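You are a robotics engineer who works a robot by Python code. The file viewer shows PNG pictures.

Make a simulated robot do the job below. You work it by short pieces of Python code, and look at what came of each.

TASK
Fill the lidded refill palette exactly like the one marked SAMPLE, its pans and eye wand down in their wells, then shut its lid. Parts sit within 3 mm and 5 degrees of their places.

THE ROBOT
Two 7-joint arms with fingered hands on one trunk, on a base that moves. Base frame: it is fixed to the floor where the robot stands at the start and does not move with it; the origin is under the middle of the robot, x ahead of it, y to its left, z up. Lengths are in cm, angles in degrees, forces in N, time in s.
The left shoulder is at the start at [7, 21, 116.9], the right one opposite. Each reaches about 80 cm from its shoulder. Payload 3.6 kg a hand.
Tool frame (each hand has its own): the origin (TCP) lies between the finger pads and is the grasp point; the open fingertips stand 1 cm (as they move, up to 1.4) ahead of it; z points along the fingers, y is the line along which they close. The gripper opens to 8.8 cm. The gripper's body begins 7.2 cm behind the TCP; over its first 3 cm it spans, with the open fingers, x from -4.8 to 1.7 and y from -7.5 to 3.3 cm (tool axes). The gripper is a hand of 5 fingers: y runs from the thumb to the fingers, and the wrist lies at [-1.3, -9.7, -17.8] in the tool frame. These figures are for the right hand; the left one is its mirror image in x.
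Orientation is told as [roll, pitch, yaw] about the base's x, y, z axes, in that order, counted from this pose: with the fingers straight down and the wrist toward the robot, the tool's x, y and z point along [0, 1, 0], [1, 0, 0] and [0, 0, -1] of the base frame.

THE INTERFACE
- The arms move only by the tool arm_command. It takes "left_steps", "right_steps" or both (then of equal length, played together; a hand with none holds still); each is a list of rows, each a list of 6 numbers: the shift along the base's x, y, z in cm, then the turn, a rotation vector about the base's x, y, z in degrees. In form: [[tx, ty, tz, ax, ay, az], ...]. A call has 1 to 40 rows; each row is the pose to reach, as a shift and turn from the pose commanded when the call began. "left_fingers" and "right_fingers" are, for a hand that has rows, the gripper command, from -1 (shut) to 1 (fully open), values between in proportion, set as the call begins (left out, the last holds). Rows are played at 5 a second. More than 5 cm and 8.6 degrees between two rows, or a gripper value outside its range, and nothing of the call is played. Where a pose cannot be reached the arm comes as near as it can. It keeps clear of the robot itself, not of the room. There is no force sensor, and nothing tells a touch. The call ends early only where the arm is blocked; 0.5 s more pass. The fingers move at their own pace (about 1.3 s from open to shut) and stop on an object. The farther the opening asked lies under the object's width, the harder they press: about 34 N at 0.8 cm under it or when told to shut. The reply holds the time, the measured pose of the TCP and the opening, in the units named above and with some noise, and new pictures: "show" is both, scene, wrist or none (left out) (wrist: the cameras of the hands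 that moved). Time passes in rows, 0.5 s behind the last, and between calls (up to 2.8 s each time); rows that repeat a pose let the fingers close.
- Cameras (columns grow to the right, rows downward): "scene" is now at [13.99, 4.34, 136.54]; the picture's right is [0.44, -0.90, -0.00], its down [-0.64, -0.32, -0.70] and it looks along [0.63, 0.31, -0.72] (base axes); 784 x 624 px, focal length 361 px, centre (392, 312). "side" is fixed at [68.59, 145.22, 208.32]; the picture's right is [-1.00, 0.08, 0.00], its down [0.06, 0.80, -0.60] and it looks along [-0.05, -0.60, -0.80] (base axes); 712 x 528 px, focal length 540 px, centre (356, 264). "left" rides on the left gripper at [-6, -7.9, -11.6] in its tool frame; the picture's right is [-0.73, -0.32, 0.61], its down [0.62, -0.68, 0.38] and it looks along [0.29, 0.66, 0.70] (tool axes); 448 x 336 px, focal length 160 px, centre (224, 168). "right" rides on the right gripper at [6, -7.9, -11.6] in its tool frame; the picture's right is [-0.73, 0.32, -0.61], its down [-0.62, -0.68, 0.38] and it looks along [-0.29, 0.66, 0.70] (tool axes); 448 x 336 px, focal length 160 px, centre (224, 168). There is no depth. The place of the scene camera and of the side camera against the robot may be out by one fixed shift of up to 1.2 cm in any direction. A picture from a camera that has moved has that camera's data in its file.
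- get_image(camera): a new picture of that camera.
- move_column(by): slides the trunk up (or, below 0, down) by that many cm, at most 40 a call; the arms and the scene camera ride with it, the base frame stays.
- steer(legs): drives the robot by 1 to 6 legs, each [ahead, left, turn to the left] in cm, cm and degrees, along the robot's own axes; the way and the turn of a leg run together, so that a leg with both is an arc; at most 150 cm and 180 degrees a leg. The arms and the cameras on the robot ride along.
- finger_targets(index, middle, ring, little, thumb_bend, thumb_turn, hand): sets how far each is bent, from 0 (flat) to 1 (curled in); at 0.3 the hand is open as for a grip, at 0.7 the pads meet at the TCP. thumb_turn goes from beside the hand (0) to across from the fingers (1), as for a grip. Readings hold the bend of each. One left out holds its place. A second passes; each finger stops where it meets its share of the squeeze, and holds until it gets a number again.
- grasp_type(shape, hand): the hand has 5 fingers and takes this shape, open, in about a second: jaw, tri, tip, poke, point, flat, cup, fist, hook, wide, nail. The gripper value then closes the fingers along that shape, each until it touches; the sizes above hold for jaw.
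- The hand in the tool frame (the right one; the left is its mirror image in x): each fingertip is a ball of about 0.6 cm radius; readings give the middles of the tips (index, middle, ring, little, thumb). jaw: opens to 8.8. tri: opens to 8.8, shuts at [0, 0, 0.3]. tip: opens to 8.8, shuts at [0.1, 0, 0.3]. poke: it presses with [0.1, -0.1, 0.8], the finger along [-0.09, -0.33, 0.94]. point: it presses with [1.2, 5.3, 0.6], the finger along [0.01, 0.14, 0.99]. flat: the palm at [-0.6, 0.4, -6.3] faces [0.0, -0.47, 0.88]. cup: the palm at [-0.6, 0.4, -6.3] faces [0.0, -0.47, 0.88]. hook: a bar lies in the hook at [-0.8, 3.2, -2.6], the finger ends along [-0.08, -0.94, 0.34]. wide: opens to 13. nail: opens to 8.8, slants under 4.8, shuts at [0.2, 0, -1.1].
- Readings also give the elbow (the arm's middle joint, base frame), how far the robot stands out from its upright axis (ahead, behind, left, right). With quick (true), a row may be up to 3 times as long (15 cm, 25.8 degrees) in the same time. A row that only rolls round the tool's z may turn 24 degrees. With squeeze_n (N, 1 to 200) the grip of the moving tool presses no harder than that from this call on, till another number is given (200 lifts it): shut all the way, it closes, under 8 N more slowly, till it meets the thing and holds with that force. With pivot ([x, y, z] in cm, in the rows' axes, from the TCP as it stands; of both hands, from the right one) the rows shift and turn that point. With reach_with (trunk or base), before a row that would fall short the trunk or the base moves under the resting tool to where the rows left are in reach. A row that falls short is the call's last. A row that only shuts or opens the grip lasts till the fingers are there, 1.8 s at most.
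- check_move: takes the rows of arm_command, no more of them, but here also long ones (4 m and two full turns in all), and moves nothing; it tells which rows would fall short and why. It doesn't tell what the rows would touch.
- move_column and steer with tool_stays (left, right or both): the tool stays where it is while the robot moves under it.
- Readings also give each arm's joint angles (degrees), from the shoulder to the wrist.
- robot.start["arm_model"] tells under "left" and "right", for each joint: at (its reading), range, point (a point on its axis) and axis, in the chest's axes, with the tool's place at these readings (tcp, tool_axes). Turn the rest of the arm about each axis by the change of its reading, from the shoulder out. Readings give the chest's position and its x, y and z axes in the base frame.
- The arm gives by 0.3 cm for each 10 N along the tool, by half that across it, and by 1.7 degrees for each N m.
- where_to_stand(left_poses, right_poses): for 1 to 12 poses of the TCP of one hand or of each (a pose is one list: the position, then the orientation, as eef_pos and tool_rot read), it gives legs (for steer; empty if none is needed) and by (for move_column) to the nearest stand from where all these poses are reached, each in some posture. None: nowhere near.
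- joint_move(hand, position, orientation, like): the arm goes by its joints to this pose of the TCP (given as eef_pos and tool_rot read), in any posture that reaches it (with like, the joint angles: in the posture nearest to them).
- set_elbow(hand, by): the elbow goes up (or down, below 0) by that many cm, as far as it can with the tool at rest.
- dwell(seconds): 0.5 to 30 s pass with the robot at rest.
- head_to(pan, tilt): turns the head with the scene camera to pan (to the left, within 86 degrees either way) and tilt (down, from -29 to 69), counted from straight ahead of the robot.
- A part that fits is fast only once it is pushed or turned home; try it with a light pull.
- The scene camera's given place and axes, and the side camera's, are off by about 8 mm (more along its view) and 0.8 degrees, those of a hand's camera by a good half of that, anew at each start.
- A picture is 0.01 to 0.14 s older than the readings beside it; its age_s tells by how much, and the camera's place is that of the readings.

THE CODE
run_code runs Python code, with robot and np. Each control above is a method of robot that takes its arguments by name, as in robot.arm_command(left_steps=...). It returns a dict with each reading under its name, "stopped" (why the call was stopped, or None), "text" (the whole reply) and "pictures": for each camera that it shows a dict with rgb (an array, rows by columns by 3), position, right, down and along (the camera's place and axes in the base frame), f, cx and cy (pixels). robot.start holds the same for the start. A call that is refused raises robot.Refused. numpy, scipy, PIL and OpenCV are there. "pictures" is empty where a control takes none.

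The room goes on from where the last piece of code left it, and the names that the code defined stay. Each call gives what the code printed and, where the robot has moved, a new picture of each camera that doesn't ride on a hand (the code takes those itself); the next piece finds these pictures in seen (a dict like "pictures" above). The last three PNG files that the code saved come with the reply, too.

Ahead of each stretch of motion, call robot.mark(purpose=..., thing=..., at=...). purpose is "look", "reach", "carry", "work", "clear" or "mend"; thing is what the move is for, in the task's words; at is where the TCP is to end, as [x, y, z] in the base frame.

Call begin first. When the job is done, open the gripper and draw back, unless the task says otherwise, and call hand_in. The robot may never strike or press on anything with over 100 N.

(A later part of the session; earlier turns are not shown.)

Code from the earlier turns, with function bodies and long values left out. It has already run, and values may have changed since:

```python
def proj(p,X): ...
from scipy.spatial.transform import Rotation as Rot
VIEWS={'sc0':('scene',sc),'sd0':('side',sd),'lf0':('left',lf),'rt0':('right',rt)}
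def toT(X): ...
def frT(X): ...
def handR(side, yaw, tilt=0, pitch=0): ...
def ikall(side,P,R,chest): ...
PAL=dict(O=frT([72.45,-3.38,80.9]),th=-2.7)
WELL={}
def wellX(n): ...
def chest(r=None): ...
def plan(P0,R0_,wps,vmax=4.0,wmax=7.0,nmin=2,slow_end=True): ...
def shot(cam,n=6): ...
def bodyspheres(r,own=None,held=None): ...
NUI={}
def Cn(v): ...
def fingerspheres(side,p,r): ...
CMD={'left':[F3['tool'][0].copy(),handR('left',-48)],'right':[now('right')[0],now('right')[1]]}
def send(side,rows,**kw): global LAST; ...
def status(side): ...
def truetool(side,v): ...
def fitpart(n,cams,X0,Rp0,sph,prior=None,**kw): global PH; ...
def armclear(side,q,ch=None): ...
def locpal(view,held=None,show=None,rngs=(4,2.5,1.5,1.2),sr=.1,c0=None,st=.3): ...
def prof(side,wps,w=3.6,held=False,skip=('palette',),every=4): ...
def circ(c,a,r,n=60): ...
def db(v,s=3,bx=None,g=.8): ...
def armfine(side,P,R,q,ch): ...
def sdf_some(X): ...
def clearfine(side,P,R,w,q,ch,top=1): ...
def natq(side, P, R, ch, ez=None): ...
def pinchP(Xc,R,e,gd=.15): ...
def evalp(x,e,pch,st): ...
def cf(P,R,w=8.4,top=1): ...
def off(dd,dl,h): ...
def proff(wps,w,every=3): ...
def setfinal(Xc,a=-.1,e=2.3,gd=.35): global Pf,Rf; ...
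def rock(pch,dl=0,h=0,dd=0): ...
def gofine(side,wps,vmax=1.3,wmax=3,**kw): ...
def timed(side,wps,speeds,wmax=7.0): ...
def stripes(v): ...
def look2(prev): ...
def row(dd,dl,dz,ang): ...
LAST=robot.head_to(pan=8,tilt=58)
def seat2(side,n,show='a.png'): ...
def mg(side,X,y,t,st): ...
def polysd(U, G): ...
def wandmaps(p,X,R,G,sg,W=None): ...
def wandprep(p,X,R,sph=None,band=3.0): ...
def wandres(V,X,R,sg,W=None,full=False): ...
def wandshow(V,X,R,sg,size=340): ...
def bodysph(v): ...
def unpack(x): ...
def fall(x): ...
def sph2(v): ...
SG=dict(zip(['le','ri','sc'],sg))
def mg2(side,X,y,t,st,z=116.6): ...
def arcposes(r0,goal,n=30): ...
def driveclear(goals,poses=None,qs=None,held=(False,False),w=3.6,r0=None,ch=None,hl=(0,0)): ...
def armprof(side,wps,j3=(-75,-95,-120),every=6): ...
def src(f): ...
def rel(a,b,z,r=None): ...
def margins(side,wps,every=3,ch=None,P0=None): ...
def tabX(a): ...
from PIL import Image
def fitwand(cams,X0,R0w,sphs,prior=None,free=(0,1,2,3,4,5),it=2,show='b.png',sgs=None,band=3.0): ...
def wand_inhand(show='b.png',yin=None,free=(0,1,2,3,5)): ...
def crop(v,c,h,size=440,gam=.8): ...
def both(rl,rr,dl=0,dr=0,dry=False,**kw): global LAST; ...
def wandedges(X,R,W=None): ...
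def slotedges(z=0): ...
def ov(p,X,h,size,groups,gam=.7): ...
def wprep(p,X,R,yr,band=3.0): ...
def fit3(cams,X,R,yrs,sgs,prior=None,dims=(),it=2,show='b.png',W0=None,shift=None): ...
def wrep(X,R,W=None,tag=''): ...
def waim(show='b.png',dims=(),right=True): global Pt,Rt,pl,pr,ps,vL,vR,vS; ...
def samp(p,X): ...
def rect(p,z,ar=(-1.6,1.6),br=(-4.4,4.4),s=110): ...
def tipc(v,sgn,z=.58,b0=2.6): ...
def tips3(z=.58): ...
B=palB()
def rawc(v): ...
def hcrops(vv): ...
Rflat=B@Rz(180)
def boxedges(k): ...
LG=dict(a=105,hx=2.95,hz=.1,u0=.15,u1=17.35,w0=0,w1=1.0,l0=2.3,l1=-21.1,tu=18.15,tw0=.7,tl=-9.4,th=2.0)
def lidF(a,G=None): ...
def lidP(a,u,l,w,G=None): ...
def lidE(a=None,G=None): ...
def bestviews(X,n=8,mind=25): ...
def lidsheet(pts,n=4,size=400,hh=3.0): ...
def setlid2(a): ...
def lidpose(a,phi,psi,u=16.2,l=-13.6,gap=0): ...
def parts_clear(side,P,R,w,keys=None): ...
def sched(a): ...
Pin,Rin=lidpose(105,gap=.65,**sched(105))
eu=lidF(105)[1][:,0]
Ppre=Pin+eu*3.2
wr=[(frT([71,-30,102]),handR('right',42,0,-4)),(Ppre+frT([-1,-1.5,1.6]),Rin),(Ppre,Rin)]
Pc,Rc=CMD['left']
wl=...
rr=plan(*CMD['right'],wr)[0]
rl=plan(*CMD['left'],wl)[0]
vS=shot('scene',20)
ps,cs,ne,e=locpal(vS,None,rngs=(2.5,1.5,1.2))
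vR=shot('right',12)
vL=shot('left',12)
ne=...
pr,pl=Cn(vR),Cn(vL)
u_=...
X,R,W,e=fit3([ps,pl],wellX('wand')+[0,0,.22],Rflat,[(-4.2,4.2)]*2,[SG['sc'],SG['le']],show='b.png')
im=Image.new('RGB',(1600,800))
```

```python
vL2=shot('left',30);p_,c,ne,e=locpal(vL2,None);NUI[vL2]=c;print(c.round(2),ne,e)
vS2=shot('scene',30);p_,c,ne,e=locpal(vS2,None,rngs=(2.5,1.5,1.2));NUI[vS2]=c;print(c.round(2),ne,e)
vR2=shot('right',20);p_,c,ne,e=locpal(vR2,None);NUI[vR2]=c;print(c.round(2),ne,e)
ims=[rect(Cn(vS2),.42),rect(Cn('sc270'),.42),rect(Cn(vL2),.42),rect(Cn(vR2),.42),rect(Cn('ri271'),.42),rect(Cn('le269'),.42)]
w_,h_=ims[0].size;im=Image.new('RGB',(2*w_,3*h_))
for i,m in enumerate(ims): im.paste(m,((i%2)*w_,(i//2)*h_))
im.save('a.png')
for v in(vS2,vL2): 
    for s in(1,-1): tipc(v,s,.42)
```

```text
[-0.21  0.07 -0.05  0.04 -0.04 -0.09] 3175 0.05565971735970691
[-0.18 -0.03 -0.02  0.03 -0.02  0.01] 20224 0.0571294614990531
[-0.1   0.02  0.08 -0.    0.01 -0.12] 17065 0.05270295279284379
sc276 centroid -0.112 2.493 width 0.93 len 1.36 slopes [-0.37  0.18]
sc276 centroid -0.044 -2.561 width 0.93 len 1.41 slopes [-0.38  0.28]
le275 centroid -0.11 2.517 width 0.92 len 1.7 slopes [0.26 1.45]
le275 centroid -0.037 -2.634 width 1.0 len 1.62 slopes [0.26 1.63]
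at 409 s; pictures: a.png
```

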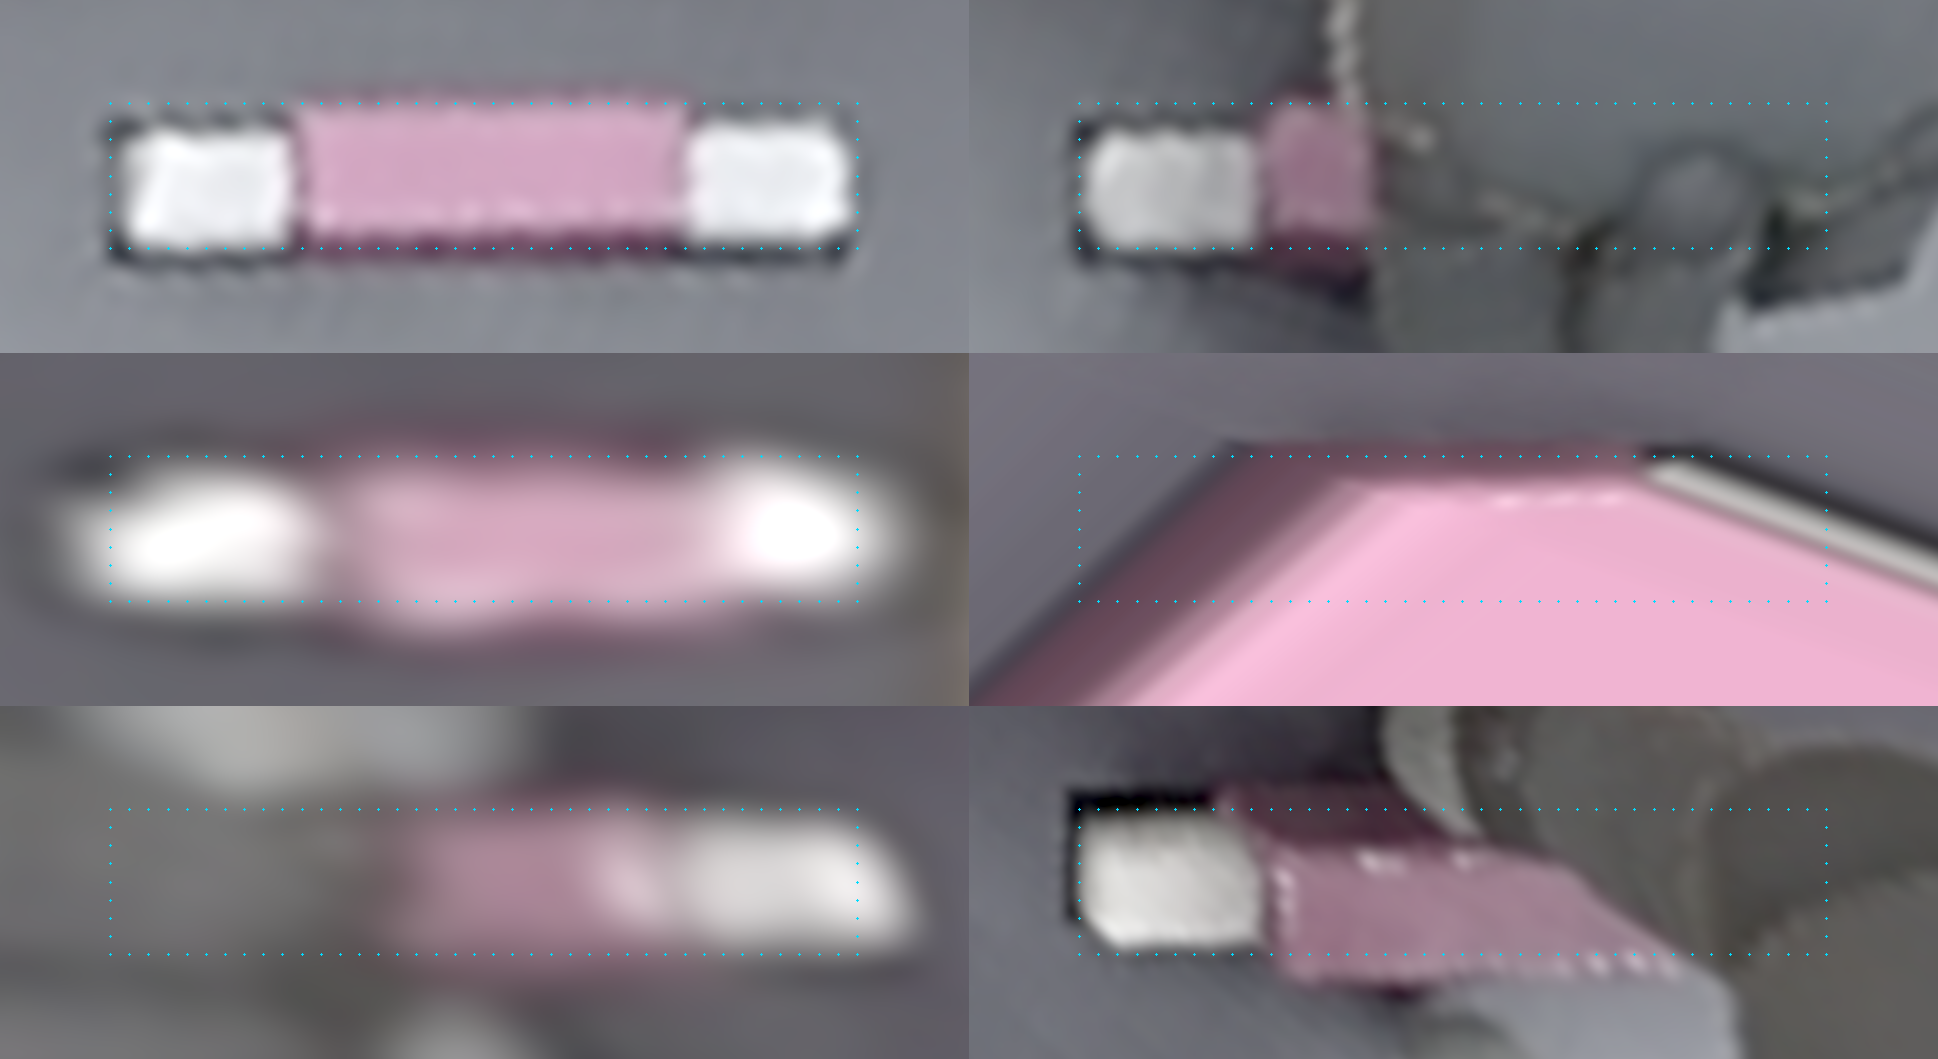

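```python
pr,ps=Cn(vR2),Cn(vS2)
im=Image.new('RGB',(1800,1200))
for j,(a0,u1) in enumerate([(106.3,17.2),(107,17.15)]):
    G=dict(LG,u1=u1)
    for i,(p_,X,h) in enumerate([(pr,lidP(106,17,-20,.7),26),(pr,lidP(106,17,1.5,.7),22),(ps,lidP(106,17,-19,.7),22)]):
        im.paste(ov(p_,X,h,600,[(lidE(a0,G),(0,255,0))],gam=.5)[0],(600*i,600*j))
im.save('a.png')
```

```text
at 409 s; pictures: a.png
```

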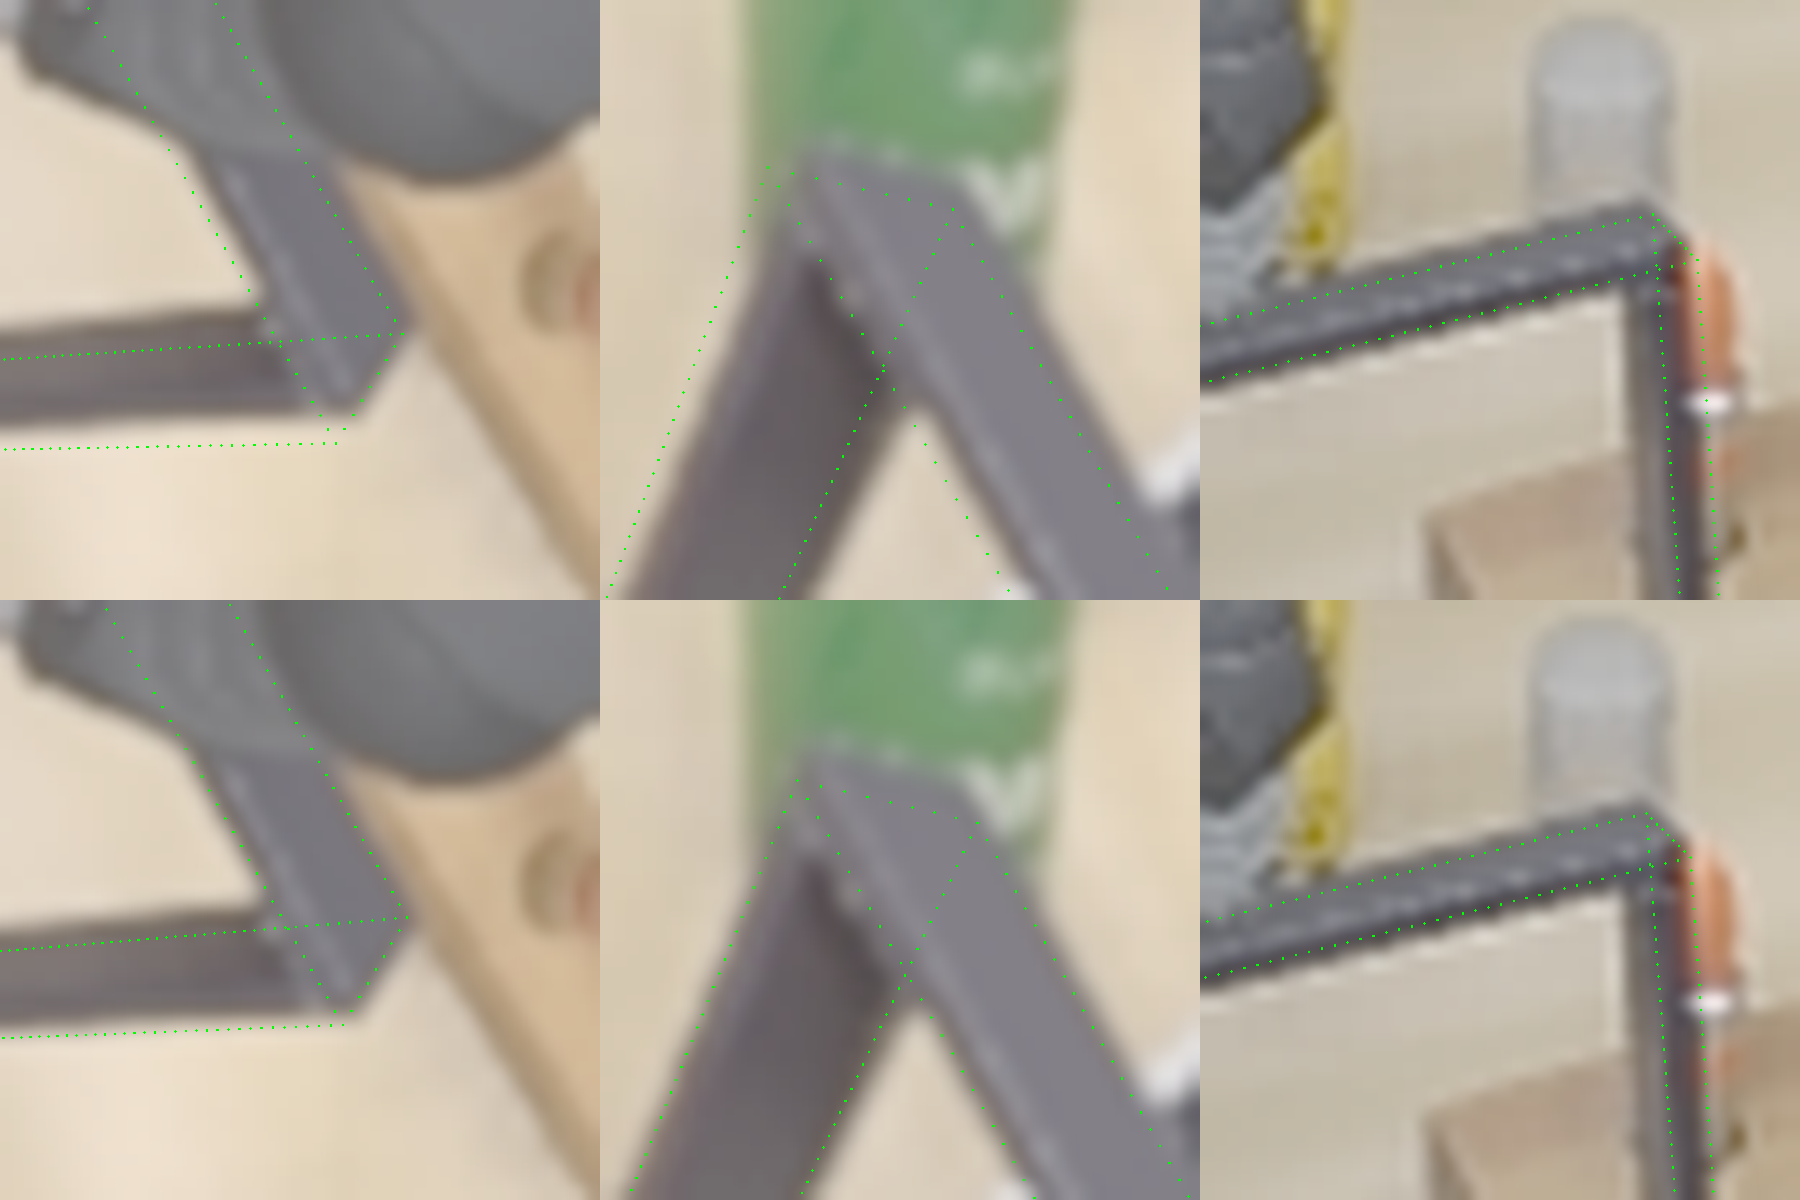

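```python
LG.update(u1=17.18,w1=1.3,a=107);setlid2(107)
def sched(a):
    return dict(phi=np.interp(a,[0,75,107],[0,0,-10]),psi=np.interp(a,[0,15,45,75,107],[50,48,31,26,22]),u=np.interp(a,[0,75,107],[16.0,16.15,16.35]))
Pt,Rt=truetool('right',vR2);off=(Pt-CMD['right'][0])*.6;print(toT(off).round(2))
Pin,Rin=lidpose(107,gap=.65,**sched(107));eu=lidF(107)[1][:,0]
print(parts_clear('right',Pin,Rin,3.3),parts_clear('right',Pin+eu*1.8,Rin,3.3))
def torows(side,poses):
    P0_,R0_=CMD[side];return np.array([np.r_[P-P0_,np.degrees(Rot.from_matrix(R@R0_.T).as_rotvec())] for P,R in poses])
poses=[(Pin-off+eu*h,Rin) for h in(2.6,1.6,.6,.1)]
for a,g in[(107,.3),(106,0),(103.5,0),(100,0),(96,0),(92,0),(88,0),(84,0),(80,0),(77,0),(75,0),(74,0)]:
    P_,R_=lidpose(a,gap=g,**sched(a));poses.append((P_-off*np.interp(a,[75,107],[0,1]),R_))
rows=torows('right',poses);ck=robot.check_move(right_steps=rows.round(3).tolist());print(ck['text'][:200]);assert ck['text'].startswith('every row')
robot.mark(purpose='work',thing='palette lid',at=lidpose(0,**sched(0))[0].round(1).tolist())
send('right',rows);status('right')
def lidlook(angs,name='a.png',hh=(60,45,45)):
    global vR,vS,vL,pr,ps,pl
    vR=shot('right',10);vS=shot('scene',10);vL=shot('left',10)
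    for v,kw in((vR,{}),(vS,dict(rngs=(2.5,1.5,1.2))),(vL,{})):
        try: p_,c,ne,e=locpal(v,None,**kw);print(v,c.round(2),ne,round(e,2));NUI[v]=c if e<.2 else np.zeros(6)
        except Exception as ex: print(v,'no loc')
    pr,ps,pl=Cn(vR),Cn(vS),Cn(vL);cols=[(0,255,0),(255,60,60),(0,200,255)]
    im=Image.new('RGB',(1800,600))
    for i,(p_,h) in enumerate(zip((pr,ps,pl),hh)): im.paste(ov(p_,lidP(angs[0],16,-12,.7),h,600,[(lidE(a),c) for a,c in zip(angs,cols)],gam=.6)[0],(600*i,0))
    im.save(name)
lidlook([74,70],hh=(110,80,70))
```

```text
[ 0.1   0.05 -0.04]
{'index': (0.64, 'lidT'), 'thumb': (0.87, 'lidT'), 'curled': (0.75, 'lidT'), 'palm': (4.57, 'lidtab'), 'cam': (12.53, 'lidT')} {'index': (1.0, 'lidT'), 'thumb': (0.92, 'lidT'), 'curled': (2.55, 'lidT'), 'palm': (6.33, 'lidtab'), 'cam': (14.06, 'lidT')}
every row is in reach
right fingertips at the last pose, as now bent (base frame): [[74.1, -2.5, 97.2], [72.6, -4.7, 101.6], [73.2, -5.9, 102.3], [73.7, -6.8, 102.8], [70.5, -5.3, 97.4]]
right T [ 69.95 -18.01  97.64] err [-0.21 -0.07  0.08 -0.   -0.14  0.02] w 3.27 q [111, 22, -115, 114, 74, -37, 47] elb [ 44. -44. 126.] tips [0.01, 2.26, 0.34] [-0.09, -2.3, 0.2] t 413.7
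ri278 [ 0.18  0.02  0.04  0.12 -0.1  -0.04] 16162 0.06
sc279 [-0.19 -0.02 -0.01  0.02 -0.02  0.  ] 20224 0.07
le280 [-0.22  0.06 -0.05  0.04 -0.03 -0.07] 2175 0.06
at 414 s; pictures: scene, side, a.png
```

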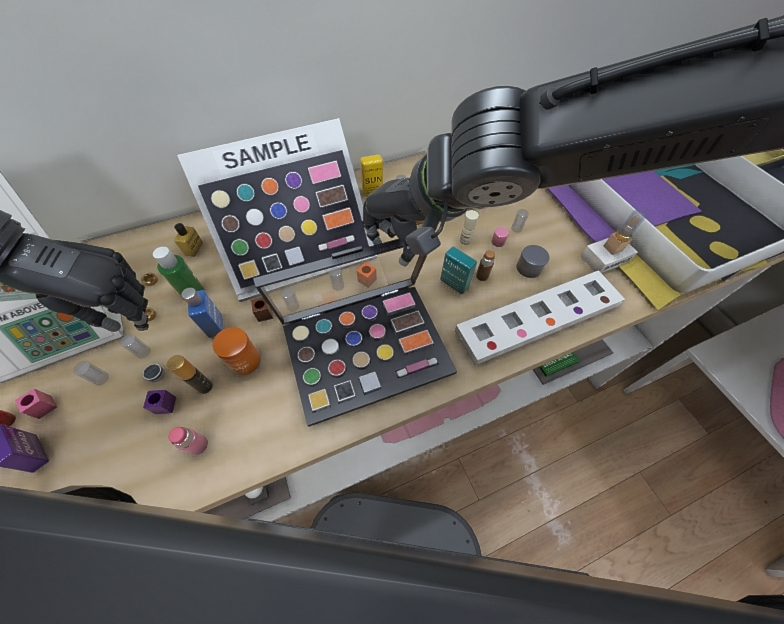

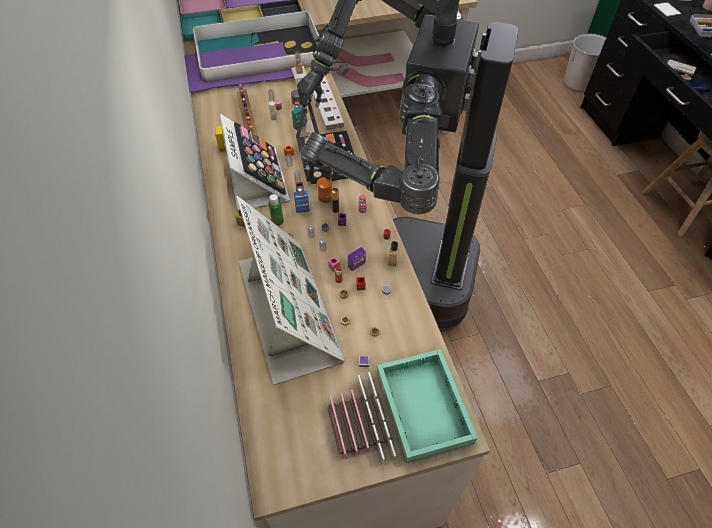

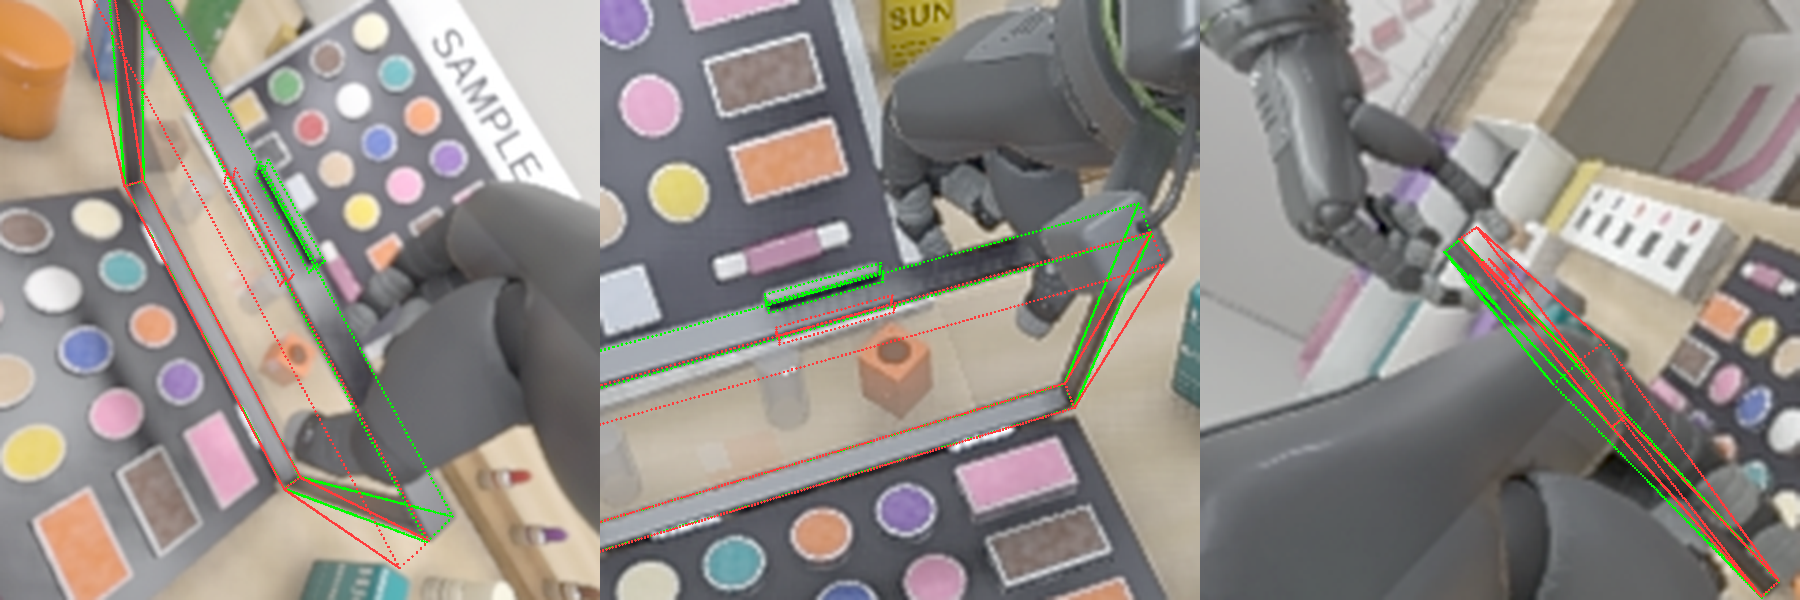

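```python
def sched(a):
    return dict(phi=np.interp(a,[0,20,48,74],[0,0,4,0]),psi=np.interp(a,[0,12,35,48,74],[50,48,31,26,26]),u=np.interp(a,[0,30,48,74],[15.8,15.8,15.2,16.15]))
for a in(66,58,48,42,35,28,20,12,5,0):
    setlid2(a);P_,R_=lidpose(a,**sched(a));qs,m=ikall('right',P_,R_,chest());k=(qs[:,5]<0)&(np.abs(qs[:,2]+100)<25);o_,M_=lidF(a)
    pc=parts_clear('right',P_,R_,3.3);print(a,toT(P_).round(1),int(m[k].max()) if np.any(k) else -1,'thumb u,w',((P_+R_@[-.09,-2.3,.2]-o_)@M_)[[0,2]].round(2),{k:pc[k][0] for k in('index','thumb','curled')})
poses=[lidpose(a,**sched(a)) for a in(72.5,69.5,65.5,61.5,57.5,53.5,50.5,48.7,48)]
rows=torows('right',poses);ck=robot.check_move(right_steps=rows.round(3).tolist());assert ck['text'].startswith('every row'),ck['text']
send('right',rows);status('right');setlid2(48)
lidlook([48,44],hh=(110,80,70))
```

```text
66 [ 68.1 -17.8  96.7] 25 thumb u,w [17.53 -1.61] {'index': 0.03, 'thumb': 0.93, 'curled': 0.68}
58 [ 66.1 -17.7  95.6] 20 thumb u,w [17.63 -1.39] {'index': 0.02, 'thumb': 0.74, 'curled': 0.56}
48 [ 64.  -17.6  93.9] 15 thumb u,w [17.72 -1.06] {'index': 0.0, 'thumb': 0.48, 'curled': 0.58}
42 [ 62.6 -17.6  93.1] 13 thumb u,w [18.19 -0.67] {'index': -0.01, 'thumb': 0.55, 'curled': 0.93}
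35 [ 61.1 -17.7  92. ] 12 thumb u,w [18.67 -0.18] {'index': -0.02, 'thumb': 0.76, 'curled': 1.3}
28 [ 59.9 -17.8  90.6] 12 thumb u,w [18.89  0.39] {'index': -0.03, 'thumb': 0.96, 'curled': 1.62}
20 [ 58.9 -17.9  88.7] 13 thumb u,w [18.8   1.03] {'index': -0.03, 'thumb': 0.91, 'curled': 1.93}
12 [ 58.2 -18.   86.7] 15 thumb u,w [18.55  1.53] {'index': -0.04, 'thumb': 0.7, 'curled': 2.15}
5 [ 57.7 -18.   84.8] 16 thumb u,w [18.5   1.87] {'index': -0.04, 'thumb': 0.73, 'curled': 2.25}
0 [ 57.5 -18.   83.4] 18 thumb u,w [18.45  2.11] {'index': -0.04, 'thumb': 0.77, 'curled': 2.29}
right T [ 64.12 -17.82  93.93] err [ 0.11 -0.18  0.    0.04  0.2   0.01] w 3.27 q [104, 30, -116, 129, 49, -41, 64] elb [ 41. -47. 122.] tips [0.01, 2.26, 0.34] [-0.09, -2.3, 0.2] t 415.8
ri281 [ 0.    0.05  0.08  0.02 -0.06  0.01] 12136 0.1
sc282 [-0.18 -0.03 -0.01  0.04 -0.02  0.01] 18159 0.07
le283 [-0.21  0.07 -0.05  0.05 -0.04 -0.09] 3169 0.06
at 416 s; pictures: scene, side, a.png
```

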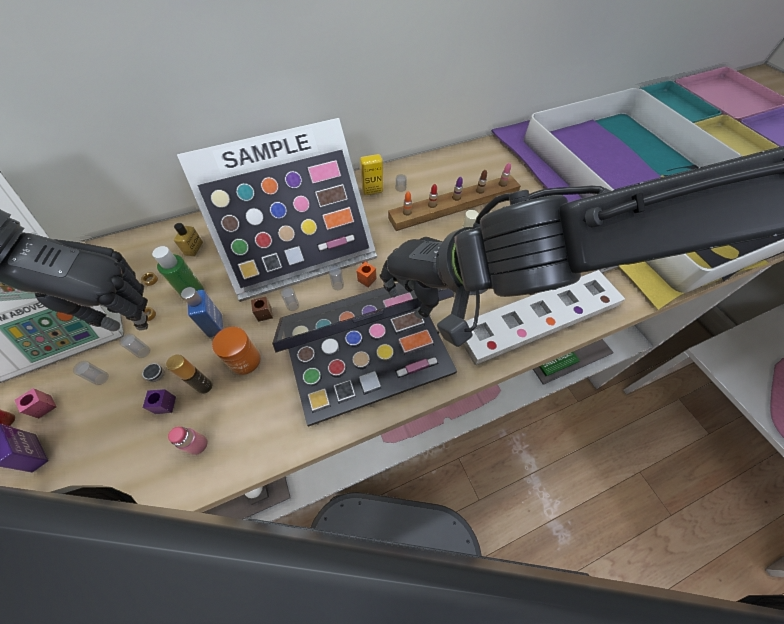

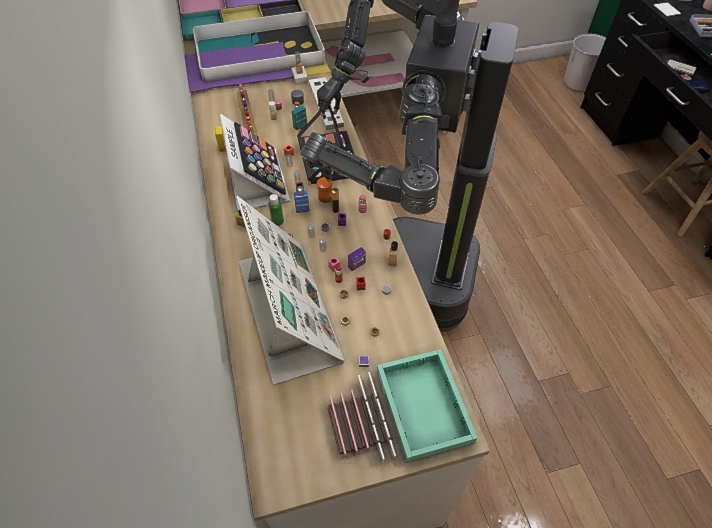

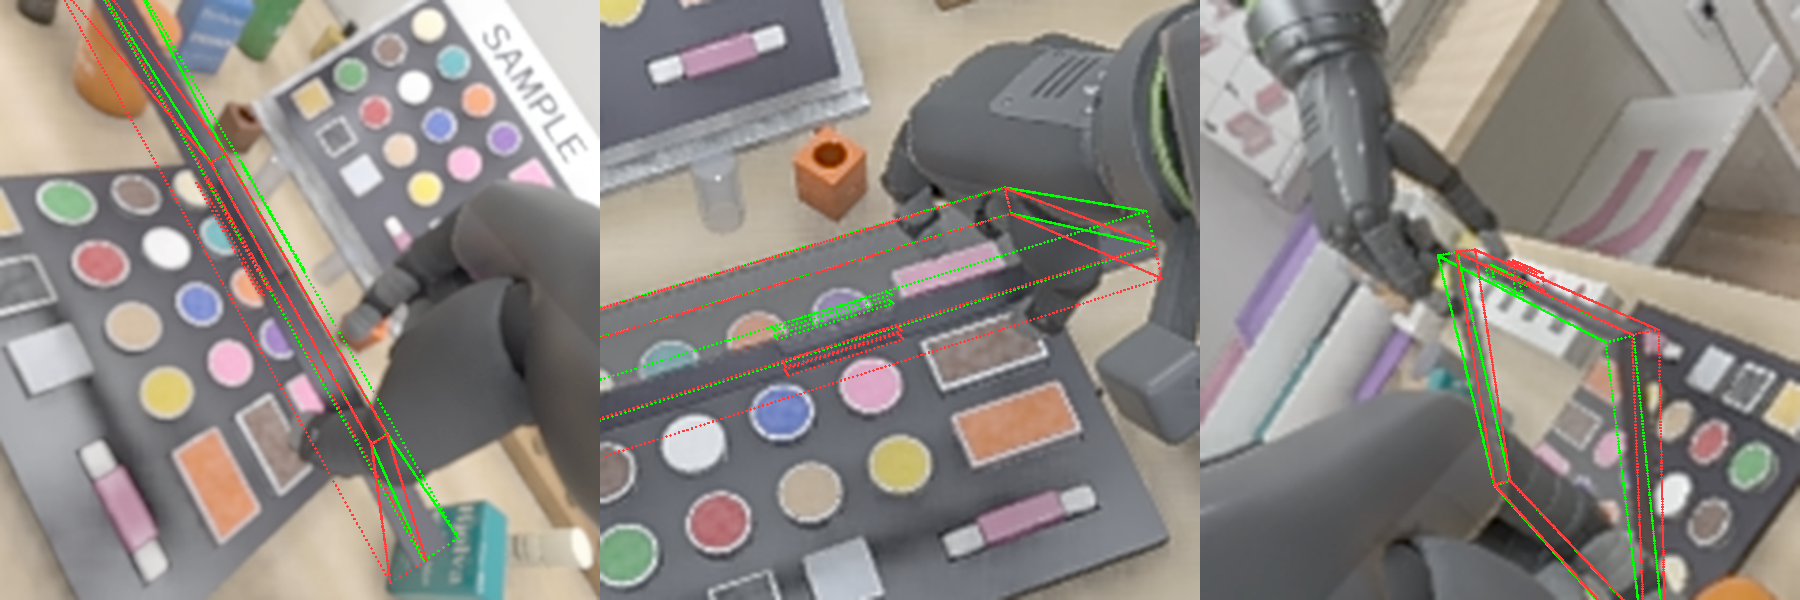

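```python
Pt,Rt=truetool('right',vR);o_,M_=lidF(48)
for nm,t in(('index',[0.01,2.26,.34]),('thumb',[-.09,-2.3,.2])): print(nm,((Pt+Rt@t-o_)@M_).round(2))
im=Image.new('RGB',(1800,1200))
for j,a in enumerate((48,46.3)):
    for i,(p_,X,h) in enumerate([(pr,lidP(47,16.5,-16.5,.7),48),(ps,lidP(47,16.5,-17,.7),36),(pl,lidP(47,16.5,2,.7),24)]):
        im.paste(ov(p_,X,h,600,[(lidE(a),(0,255,0))],gam=.55)[0],(600*i,600*j))
im.save('a.png')
```

```text
index [ 15.16 -13.67   2.08]
thumb [ 17.68 -15.96  -0.97]
at 416 s; pictures: a.png
```

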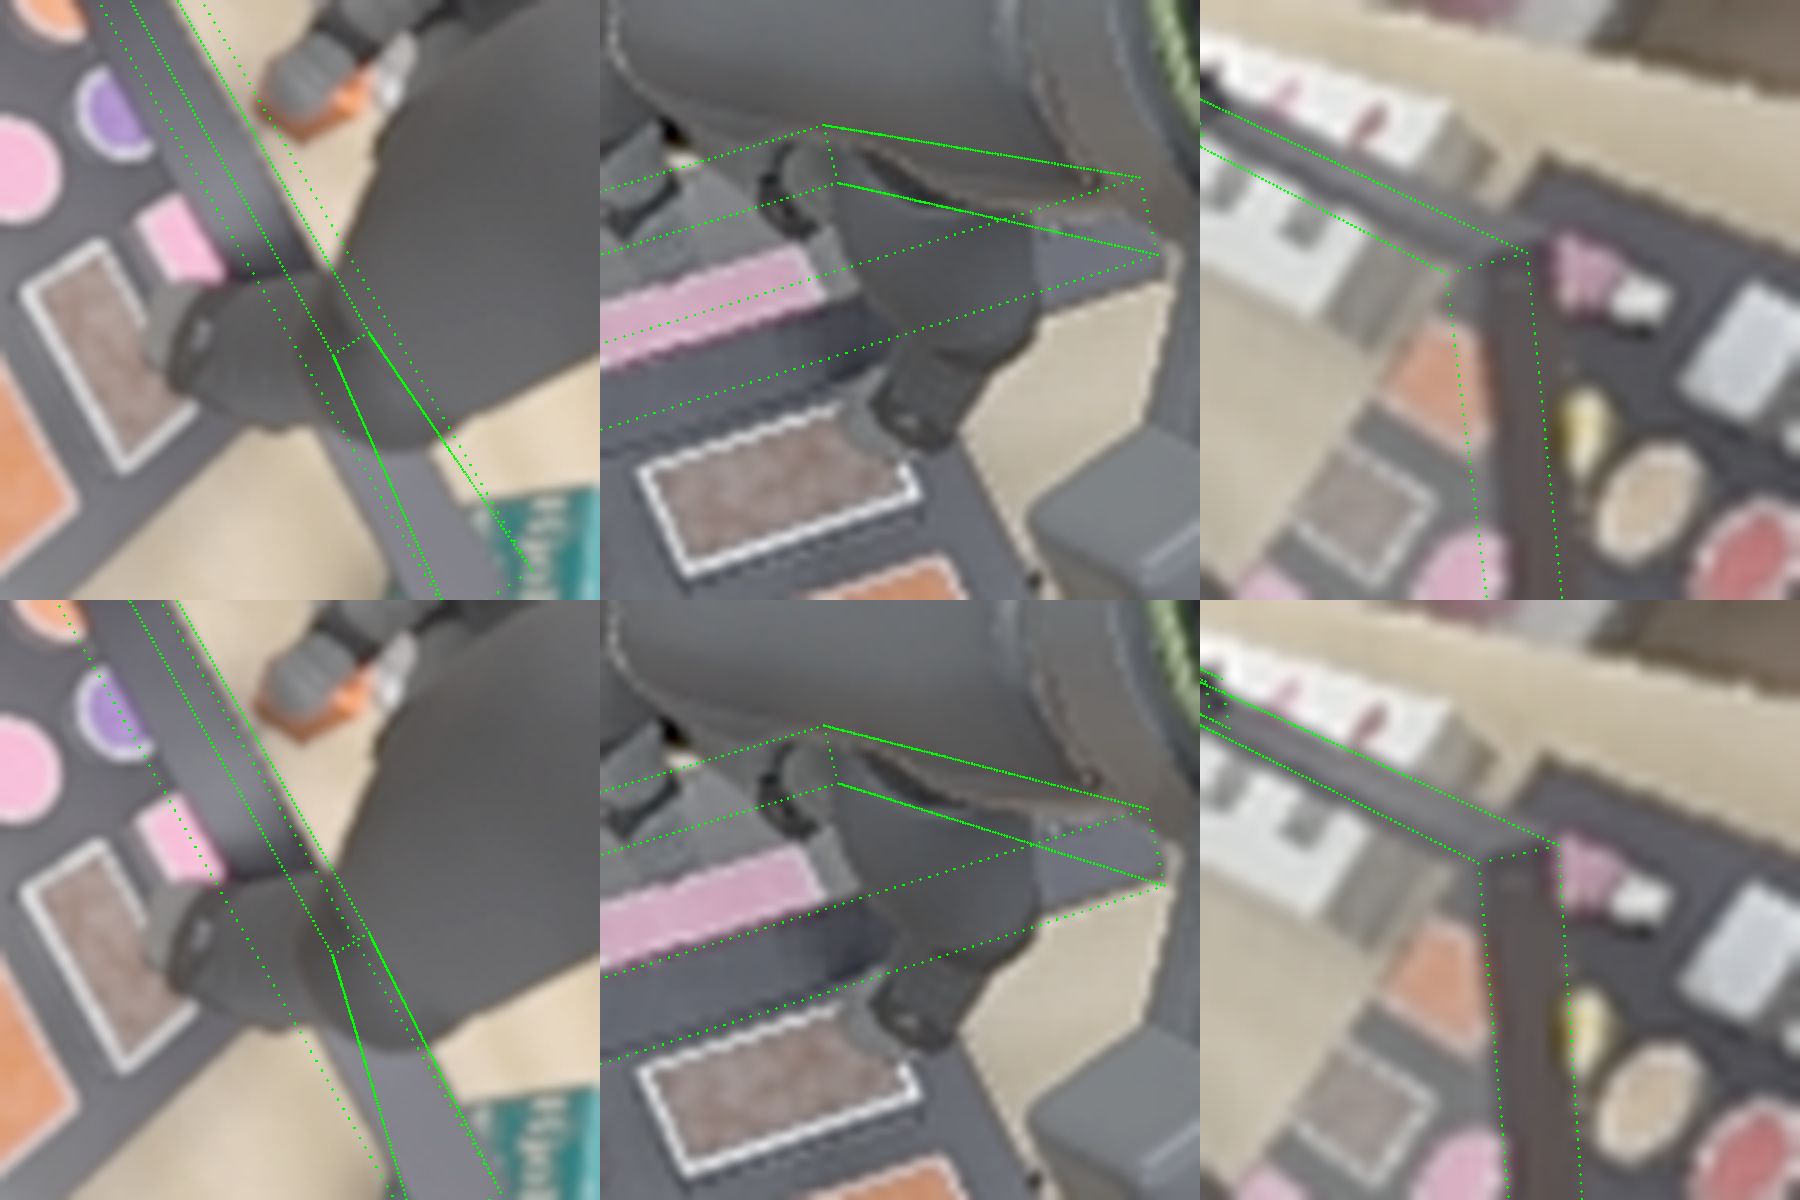

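```python
TT=np.array([-.09,-2.3,.2]);IT=np.array([0.01,2.26,.34])
def thumbpose(a,phi,psi,ut,wt,l=-16.0):
    R=Rot.from_rotvec(-np.radians(phi)*B[:,1]).as_matrix()@handR('right',psi)
    return lidP(a,ut,l,wt)-R@TT,R
print('now',LAST['right_joint angles'],robot.start['arm_model']['right'][0].keys() if isinstance(robot.start['arm_model']['right'],list) else robot.start['arm_model']['right'].keys())
for psi in(26,40):
  for tot in(50,60):
    print('psi',psi,'a+phi',tot)
    for a in(40,32,24,16,10,6):
        setlid2(a);P_,R_=thumbpose(a,tot-a,psi,17.35,-.95);qs,m=ikall('right',P_,R_,chest());k=(np.abs(qs[:,2]+100)<30) if len(qs) else np.zeros(0,bool)
        pc=parts_clear('right',P_,R_,3.3);i=np.argmax(np.where(k,m,-99)) if k.any() else None
        print('  ',a,toT(P_).round(1),(int(m[i]),qs[i].round().astype(int).tolist(),armclear('right',qs[i])) if i is not None else None,{k_:pc[k_] for k_ in('index','thumb','curled')})
setlid2(46.3)
```

```text
now [103.9, 30.1, -115.8, 129.0, 48.6, -41.2, 63.5] dict_keys(['at', 'range', 'point', 'axis', 'slides', 'tcp', 'tool_axes'])
psi 26 a+phi 50
   40 [ 62.7 -17.7  92.1] (9, [109, 25, -128, 134, 23, -42, 87], (13.8, 'lidR')) {'index': (-0.01, 'lidglass'), 'thumb': (0.17, 'lidT'), 'curled': (0.56, 'lidT')}
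   32 [ 61.3 -17.6  90.3] (5, [100, 29, -129, 138, 5, -52, 89], (13.7, 'lidR')) {'index': (-0.01, 'lidglass'), 'thumb': (0.17, 'lidT'), 'curled': (0.56, 'lidT')}
   24 [ 60.1 -17.6  88.3] (4, [89, 33, -130, 140, -13, -59, 88], (13.7, 'lidR')) {'index': (-0.01, 'lidglass'), 'thumb': (0.17, 'lidT'), 'curled': (0.56, 'lidT')}
   16 [ 59.3 -17.5  86.3] (6, [76, 37, -129, 137, -31, -62, 85], (13.8, 'lidR')) {'index': (-0.01, 'lidglass'), 'thumb': (0.17, 'lidT'), 'curled': (0.56, 'lidT')}
   10 [ 58.8 -17.5  84.6] (10, [69, 38, -130, 134, -44, -63, 87], (13.8, 'lidR')) {'index': (-0.01, 'lidglass'), 'thumb': (0.17, 'lidT'), 'curled': (0.56, 'lidT')}
   6 [ 58.6 -17.5  83.5] (13, [65, 38, -130, 130, -52, -64, 89], (13.7, 'lidR')) {'index': (-0.01, 'lidglass'), 'thumb': (0.09, 'palette'), 'curled': (0.56, 'lidT')}
psi 26 a+phi 60
   40 [ 62.6 -17.7  92.4] (5, [105, 28, -129, 138, 6, -51, 93], (14.1, 'lidR')) {'index': (0.43, 'lidglass'), 'thumb': (0.22, 'lidT'), 'curled': (0.7, 'lidT')}
   32 [ 61.1 -17.6  90.6] (3, [91, 33, -128, 141, -11, -59, 88], (14.1, 'lidR')) {'index': (0.43, 'lidglass'), 'thumb': (0.22, 'lidT'), 'curled': (0.7, 'lidT')}
   24 [ 59.9 -17.6  88.6] (4, [79, 37, -128, 140, -29, -63, 85], (14.2, 'lidR')) {'index': (0.43, 'lidglass'), 'thumb': (0.22, 'lidT'), 'curled': (0.7, 'lidT')}
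   16 [ 59.  -17.5  86.5] (8, [68, 39, -128, 135, -47, -63, 85], (14.2, 'lidR')) {'index': (0.43, 'lidglass'), 'thumb': (0.22, 'lidT'), 'curled': (0.7, 'lidT')}
   10 [ 58.6 -17.5  84.8] (14, [61, 40, -127, 130, -61, -64, 89], (14.1, 'lidR')) {'index': (0.43, 'lidglass'), 'thumb': (0.22, 'lidT'), 'curled': (0.7, 'lidT')}
   6 [ 58.3 -17.5  83.7] (18, [53, 42, -123, 126, -70, -61, 90], (14.1, 'lidR')) {'index': (0.43, 'lidglass'), 'thumb': (0.12, 'palette'), 'curled': (0.7, 'lidT')}
psi 40 a+phi 50
   40 [ 62.4 -17.3  92. ] (12, [110, 27, -128, 131, 29, -30, 69], (13.3, 'lidR')) {'index': (-0.51, 'lidglass'), 'thumb': (0.19, 'lidT'), 'curled': (0.41, 'lidT')}
   32 [ 61.  -17.2  90.2] (7, [101, 31, -128, 136, 9, -40, 75], (13.2, 'lidR')) {'index': (-0.51, 'lidglass'), 'thumb': (0.19, 'lidT'), 'curled': (0.41, 'lidT')}
   24 [ 59.9 -17.1  88.2] (5, [90, 35, -128, 138, -9, -46, 74], (13.3, 'lidR')) {'index': (-0.51, 'lidglass'), 'thumb': (0.19, 'lidT'), 'curled': (0.41, 'lidT')}
   16 [ 59.  -17.1  86.1] (7, [80, 38, -130, 137, -28, -51, 76], (13.2, 'lidR')) {'index': (-0.51, 'lidglass'), 'thumb': (0.19, 'lidT'), 'curled': (0.41, 'lidT')}
   10 [ 58.6 -17.1  84.4] (10, [71, 40, -129, 134, -41, -51, 76], (13.2, 'lidR')) {'index': (-0.51, 'lidglass'), 'thumb': (0.19, 'lidT'), 'curled': (0.41, 'lidT')}
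   6 [ 58.4 -17.1  83.3] (13, [67, 40, -129, 131, -50, -52, 78], (13.2, 'lidR')) {'index': (-0.51, 'lidglass'), 'thumb': (0.08, 'palette'), 'curled': (0.41, 'lidT')}
psi 40 a+phi 60
   40 [ 62.3 -17.2  92.3] (7, [106, 30, -129, 136, 8, -38, 78], (13.6, 'lidR')) {'index': (-0.15, 'lidglass'), 'thumb': (0.25, 'lidT'), 'curled': (0.6, 'lidT')}
   32 [ 60.8 -17.2  90.4] (4, [96, 34, -129, 139, -9, -47, 78], (13.6, 'lidR')) {'index': (-0.15, 'lidglass'), 'thumb': (0.25, 'lidT'), 'curled': (0.6, 'lidT')}
   24 [ 59.7 -17.1  88.4] (5, [84, 38, -129, 139, -26, -52, 76], (13.6, 'lidR')) {'index': (-0.15, 'lidglass'), 'thumb': (0.25, 'lidT'), 'curled': (0.6, 'lidT')}
   16 [ 58.8 -17.1  86.3] (8, [73, 40, -129, 135, -45, -54, 76], (13.6, 'lidR')) {'index': (-0.15, 'lidglass'), 'thumb': (0.25, 'lidT'), 'curled': (0.6, 'lidT')}
   10 [ 58.4 -17.1  84.6] (13, [66, 41, -130, 131, -58, -55, 79], (13.6, 'lidR')) {'index': (-0.15, 'lidglass'), 'thumb': (0.25, 'lidT'), 'curled': (0.6, 'lidT')}
   6 [ 58.2 -17.   83.4] (17, [61, 41, -128, 127, -67, -56, 82], (13.6, 'lidR')) {'index': (-0.15, 'lidglass'), 'thumb': (0.1, 'palette'), 'curled': (0.6, 'lidT')}
at 416 s; pictures: none, as the robot has not moved
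```

```python
Pc,Rc=CMD['right'];o_,M_=lidF(46.3);t0_=(Pc+Rc@TT-o_)@M_;print('cmd thumb',t0_.round(2))
Rchk=thumbpose(46.3,4,26,0,0)[1];print('rot diff',np.degrees(Rot.from_matrix(Rchk@Rc.T).magnitude()))
A=np.array([45.6,44.3,42.3,39.6,36.6,33.6,30.6,27.6,24.6,21.6,18.6,15.6,12.8,10.3,8.4,7.2,6.6])
poses=[]
for a in A:
    s=np.clip((46.3-a)/6.5,0,1)**.7;tot=50.3+5*np.clip((46.3-a)/9,0,1)
    poses.append(thumbpose(a,tot-a,26-3*np.clip((46.3-a)/15,0,1),t0_[0]+(17.3-t0_[0])*s,t0_[2]+(-1.0-t0_[2])*s,l=t0_[1]))
for a,(P_,R_) in list(zip(A,poses))[::2]:
    setlid2(a);pc=parts_clear('right',P_,R_,3.3);print(a,toT(P_).round(1),{k_:pc[k_] for k_ in('index','thumb','curled','palm','cam')})
setlid2(46.3)
rows=torows('right',poses);ck=robot.check_move(right_steps=rows.round(3).tolist());print(ck['text'][:700]);print({k:v for k,v in ck.items() if k not in('text','pictures')}.keys())
```

```text
cmd thumb [ 17.74 -15.85  -0.54]
rot diff 1.992983012643496
45.6 [ 63.8 -17.6  93.7] {'index': (0.35, 'lidglass'), 'thumb': (0.14, 'lidT'), 'curled': (0.93, 'lidT'), 'palm': (5.22, 'lidtab'), 'cam': (12.52, 'lidT')}
42.3 [ 63.1 -17.6  92.8] {'index': (0.22, 'lidglass'), 'thumb': (0.15, 'lidT'), 'curled': (0.68, 'lidT'), 'palm': (4.96, 'lidtab'), 'cam': (12.33, 'lidT')}
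36.6 [ 62.  -17.6  91.5] {'index': (0.24, 'lidglass'), 'thumb': (0.21, 'lidT'), 'curled': (0.56, 'lidT'), 'palm': (4.86, 'lidtab'), 'cam': (12.3, 'lidT')}
30.6 [ 61.1 -17.6  90.1] {'index': (0.28, 'lidglass'), 'thumb': (0.21, 'lidT'), 'curled': (0.57, 'lidT'), 'palm': (4.9, 'lidtab'), 'cam': (12.3, 'lidT')}
24.6 [ 60.2 -17.5  88.6] {'index': (0.28, 'lidglass'), 'thumb': (0.21, 'lidT'), 'curled': (0.57, 'lidT'), 'palm': (4.9, 'lidtab'), 'cam': (12.3, 'lidT')}
18.6 [ 59.5 -17.5  87.1] {'index': (0.28, 'lidglass'), 'thumb': (0.21, 'lidT'), 'curled': (0.57, 'lidT'), 'palm': (4.9, 'lidtab'), 'cam': (12.3, 'lidT')}
12.8 [ 59.  -17.5  85.5] {'index': (0.28, 'lidglass'), 'thumb': (0.21, 'lidT'), 'curled': (0.57, 'lidT'), 'palm': (4.9, 'lidtab'), 'cam': (12.3, 'lidT')}
8.4 [ 58.7 -17.5  84.3] {'index': (0.28, 'lidglass'), 'thumb': (0.21, 'lidT'), 'curled': (0.57, 'lidT'), 'palm': (4.9, 'lidtab'), 'cam': (12.3, 'lidT')}
6.6 [ 58.6 -17.5  83.8] {'index': (0.28, 'lidglass'), 'thumb': (0.21, 'lidT'), 'curled': (0.57, 'lidT'), 'palm': (4.9, 'lidtab'), 'cam': (12.3, 'lidT')}
every row is in reach
right fingertips at the last pose, as now bent (base frame): [[62.3, -4.5, 85.1], [58.1, -7.0, 86.5], [58.0, -8.3, 87.2], [58.0, -9.3, 87.7], [59.9, -6.9, 82.1]]
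dict_keys(['stopped', 'every row is in reach', 'right fingertips at the last pose, as now bent (base frame)'])
at 416 s; pictures: scene, side
```

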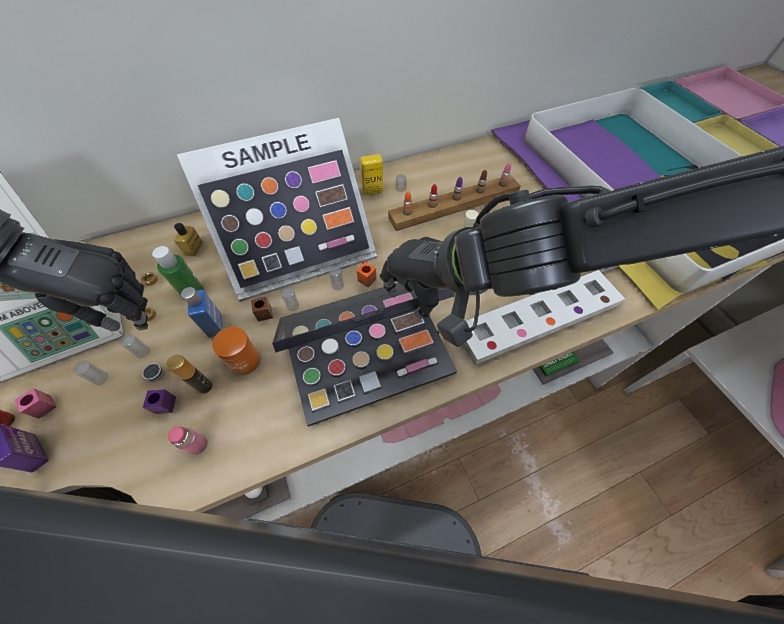

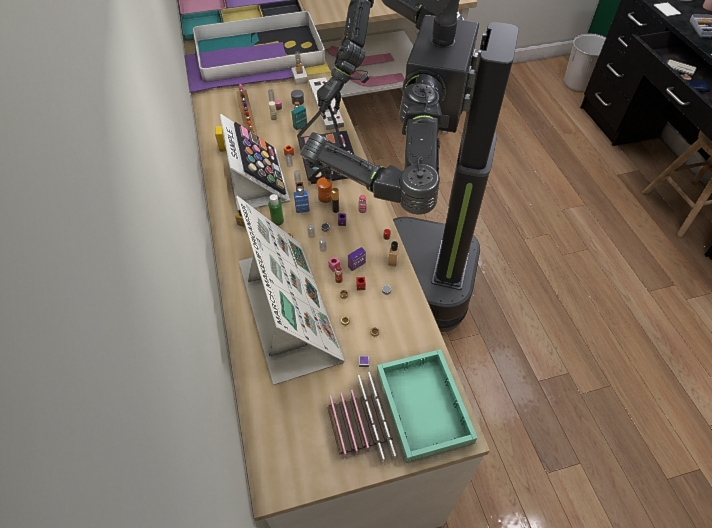

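```python
send('right',rows);status('right');setlid2(6.6)
lidlook([6.6,0],hh=(110,90,70))
Pt,Rt=truetool('right',vR);o_,M_=lidF(6.6)
for nm,t in(('index',LAST['right_fingertips'][0]),('thumb',LAST['right_fingertips'][4])): print(nm,((Pt+Rt@t-o_)@M_).round(2),((Pt+Rt@t-PAL['O'])@B).round(2))
```

```text
right T [ 58.45 -17.56  83.82] err [-0.13 -0.09  0.05 -0.04  0.2   0.12] w 3.28 q [56, 41, -124, 129, -61, -63, 89] elb [ 32. -47. 102.] tips [0.01, 2.26, 0.34] [-0.09, -2.3, 0.2] t 419.6
ri284 [ 0.02  0.03 -0.11  0.   -0.    0.01] 1124 0.06
sc285 [-0.2  -0.04 -0.05  0.03 -0.06  0.02] 21105 0.1
le286 [ 0.49 -0.22 -0.58 -0.03 -0.04  0.01] 2131 0.07
index [ 14.96 -13.88   2.24] [-11.65 -13.88   4.04]
thumb [ 17.39 -15.97  -1.01] [-14.44 -15.97   1.09]
at 420 s; pictures: scene, side, a.png
```

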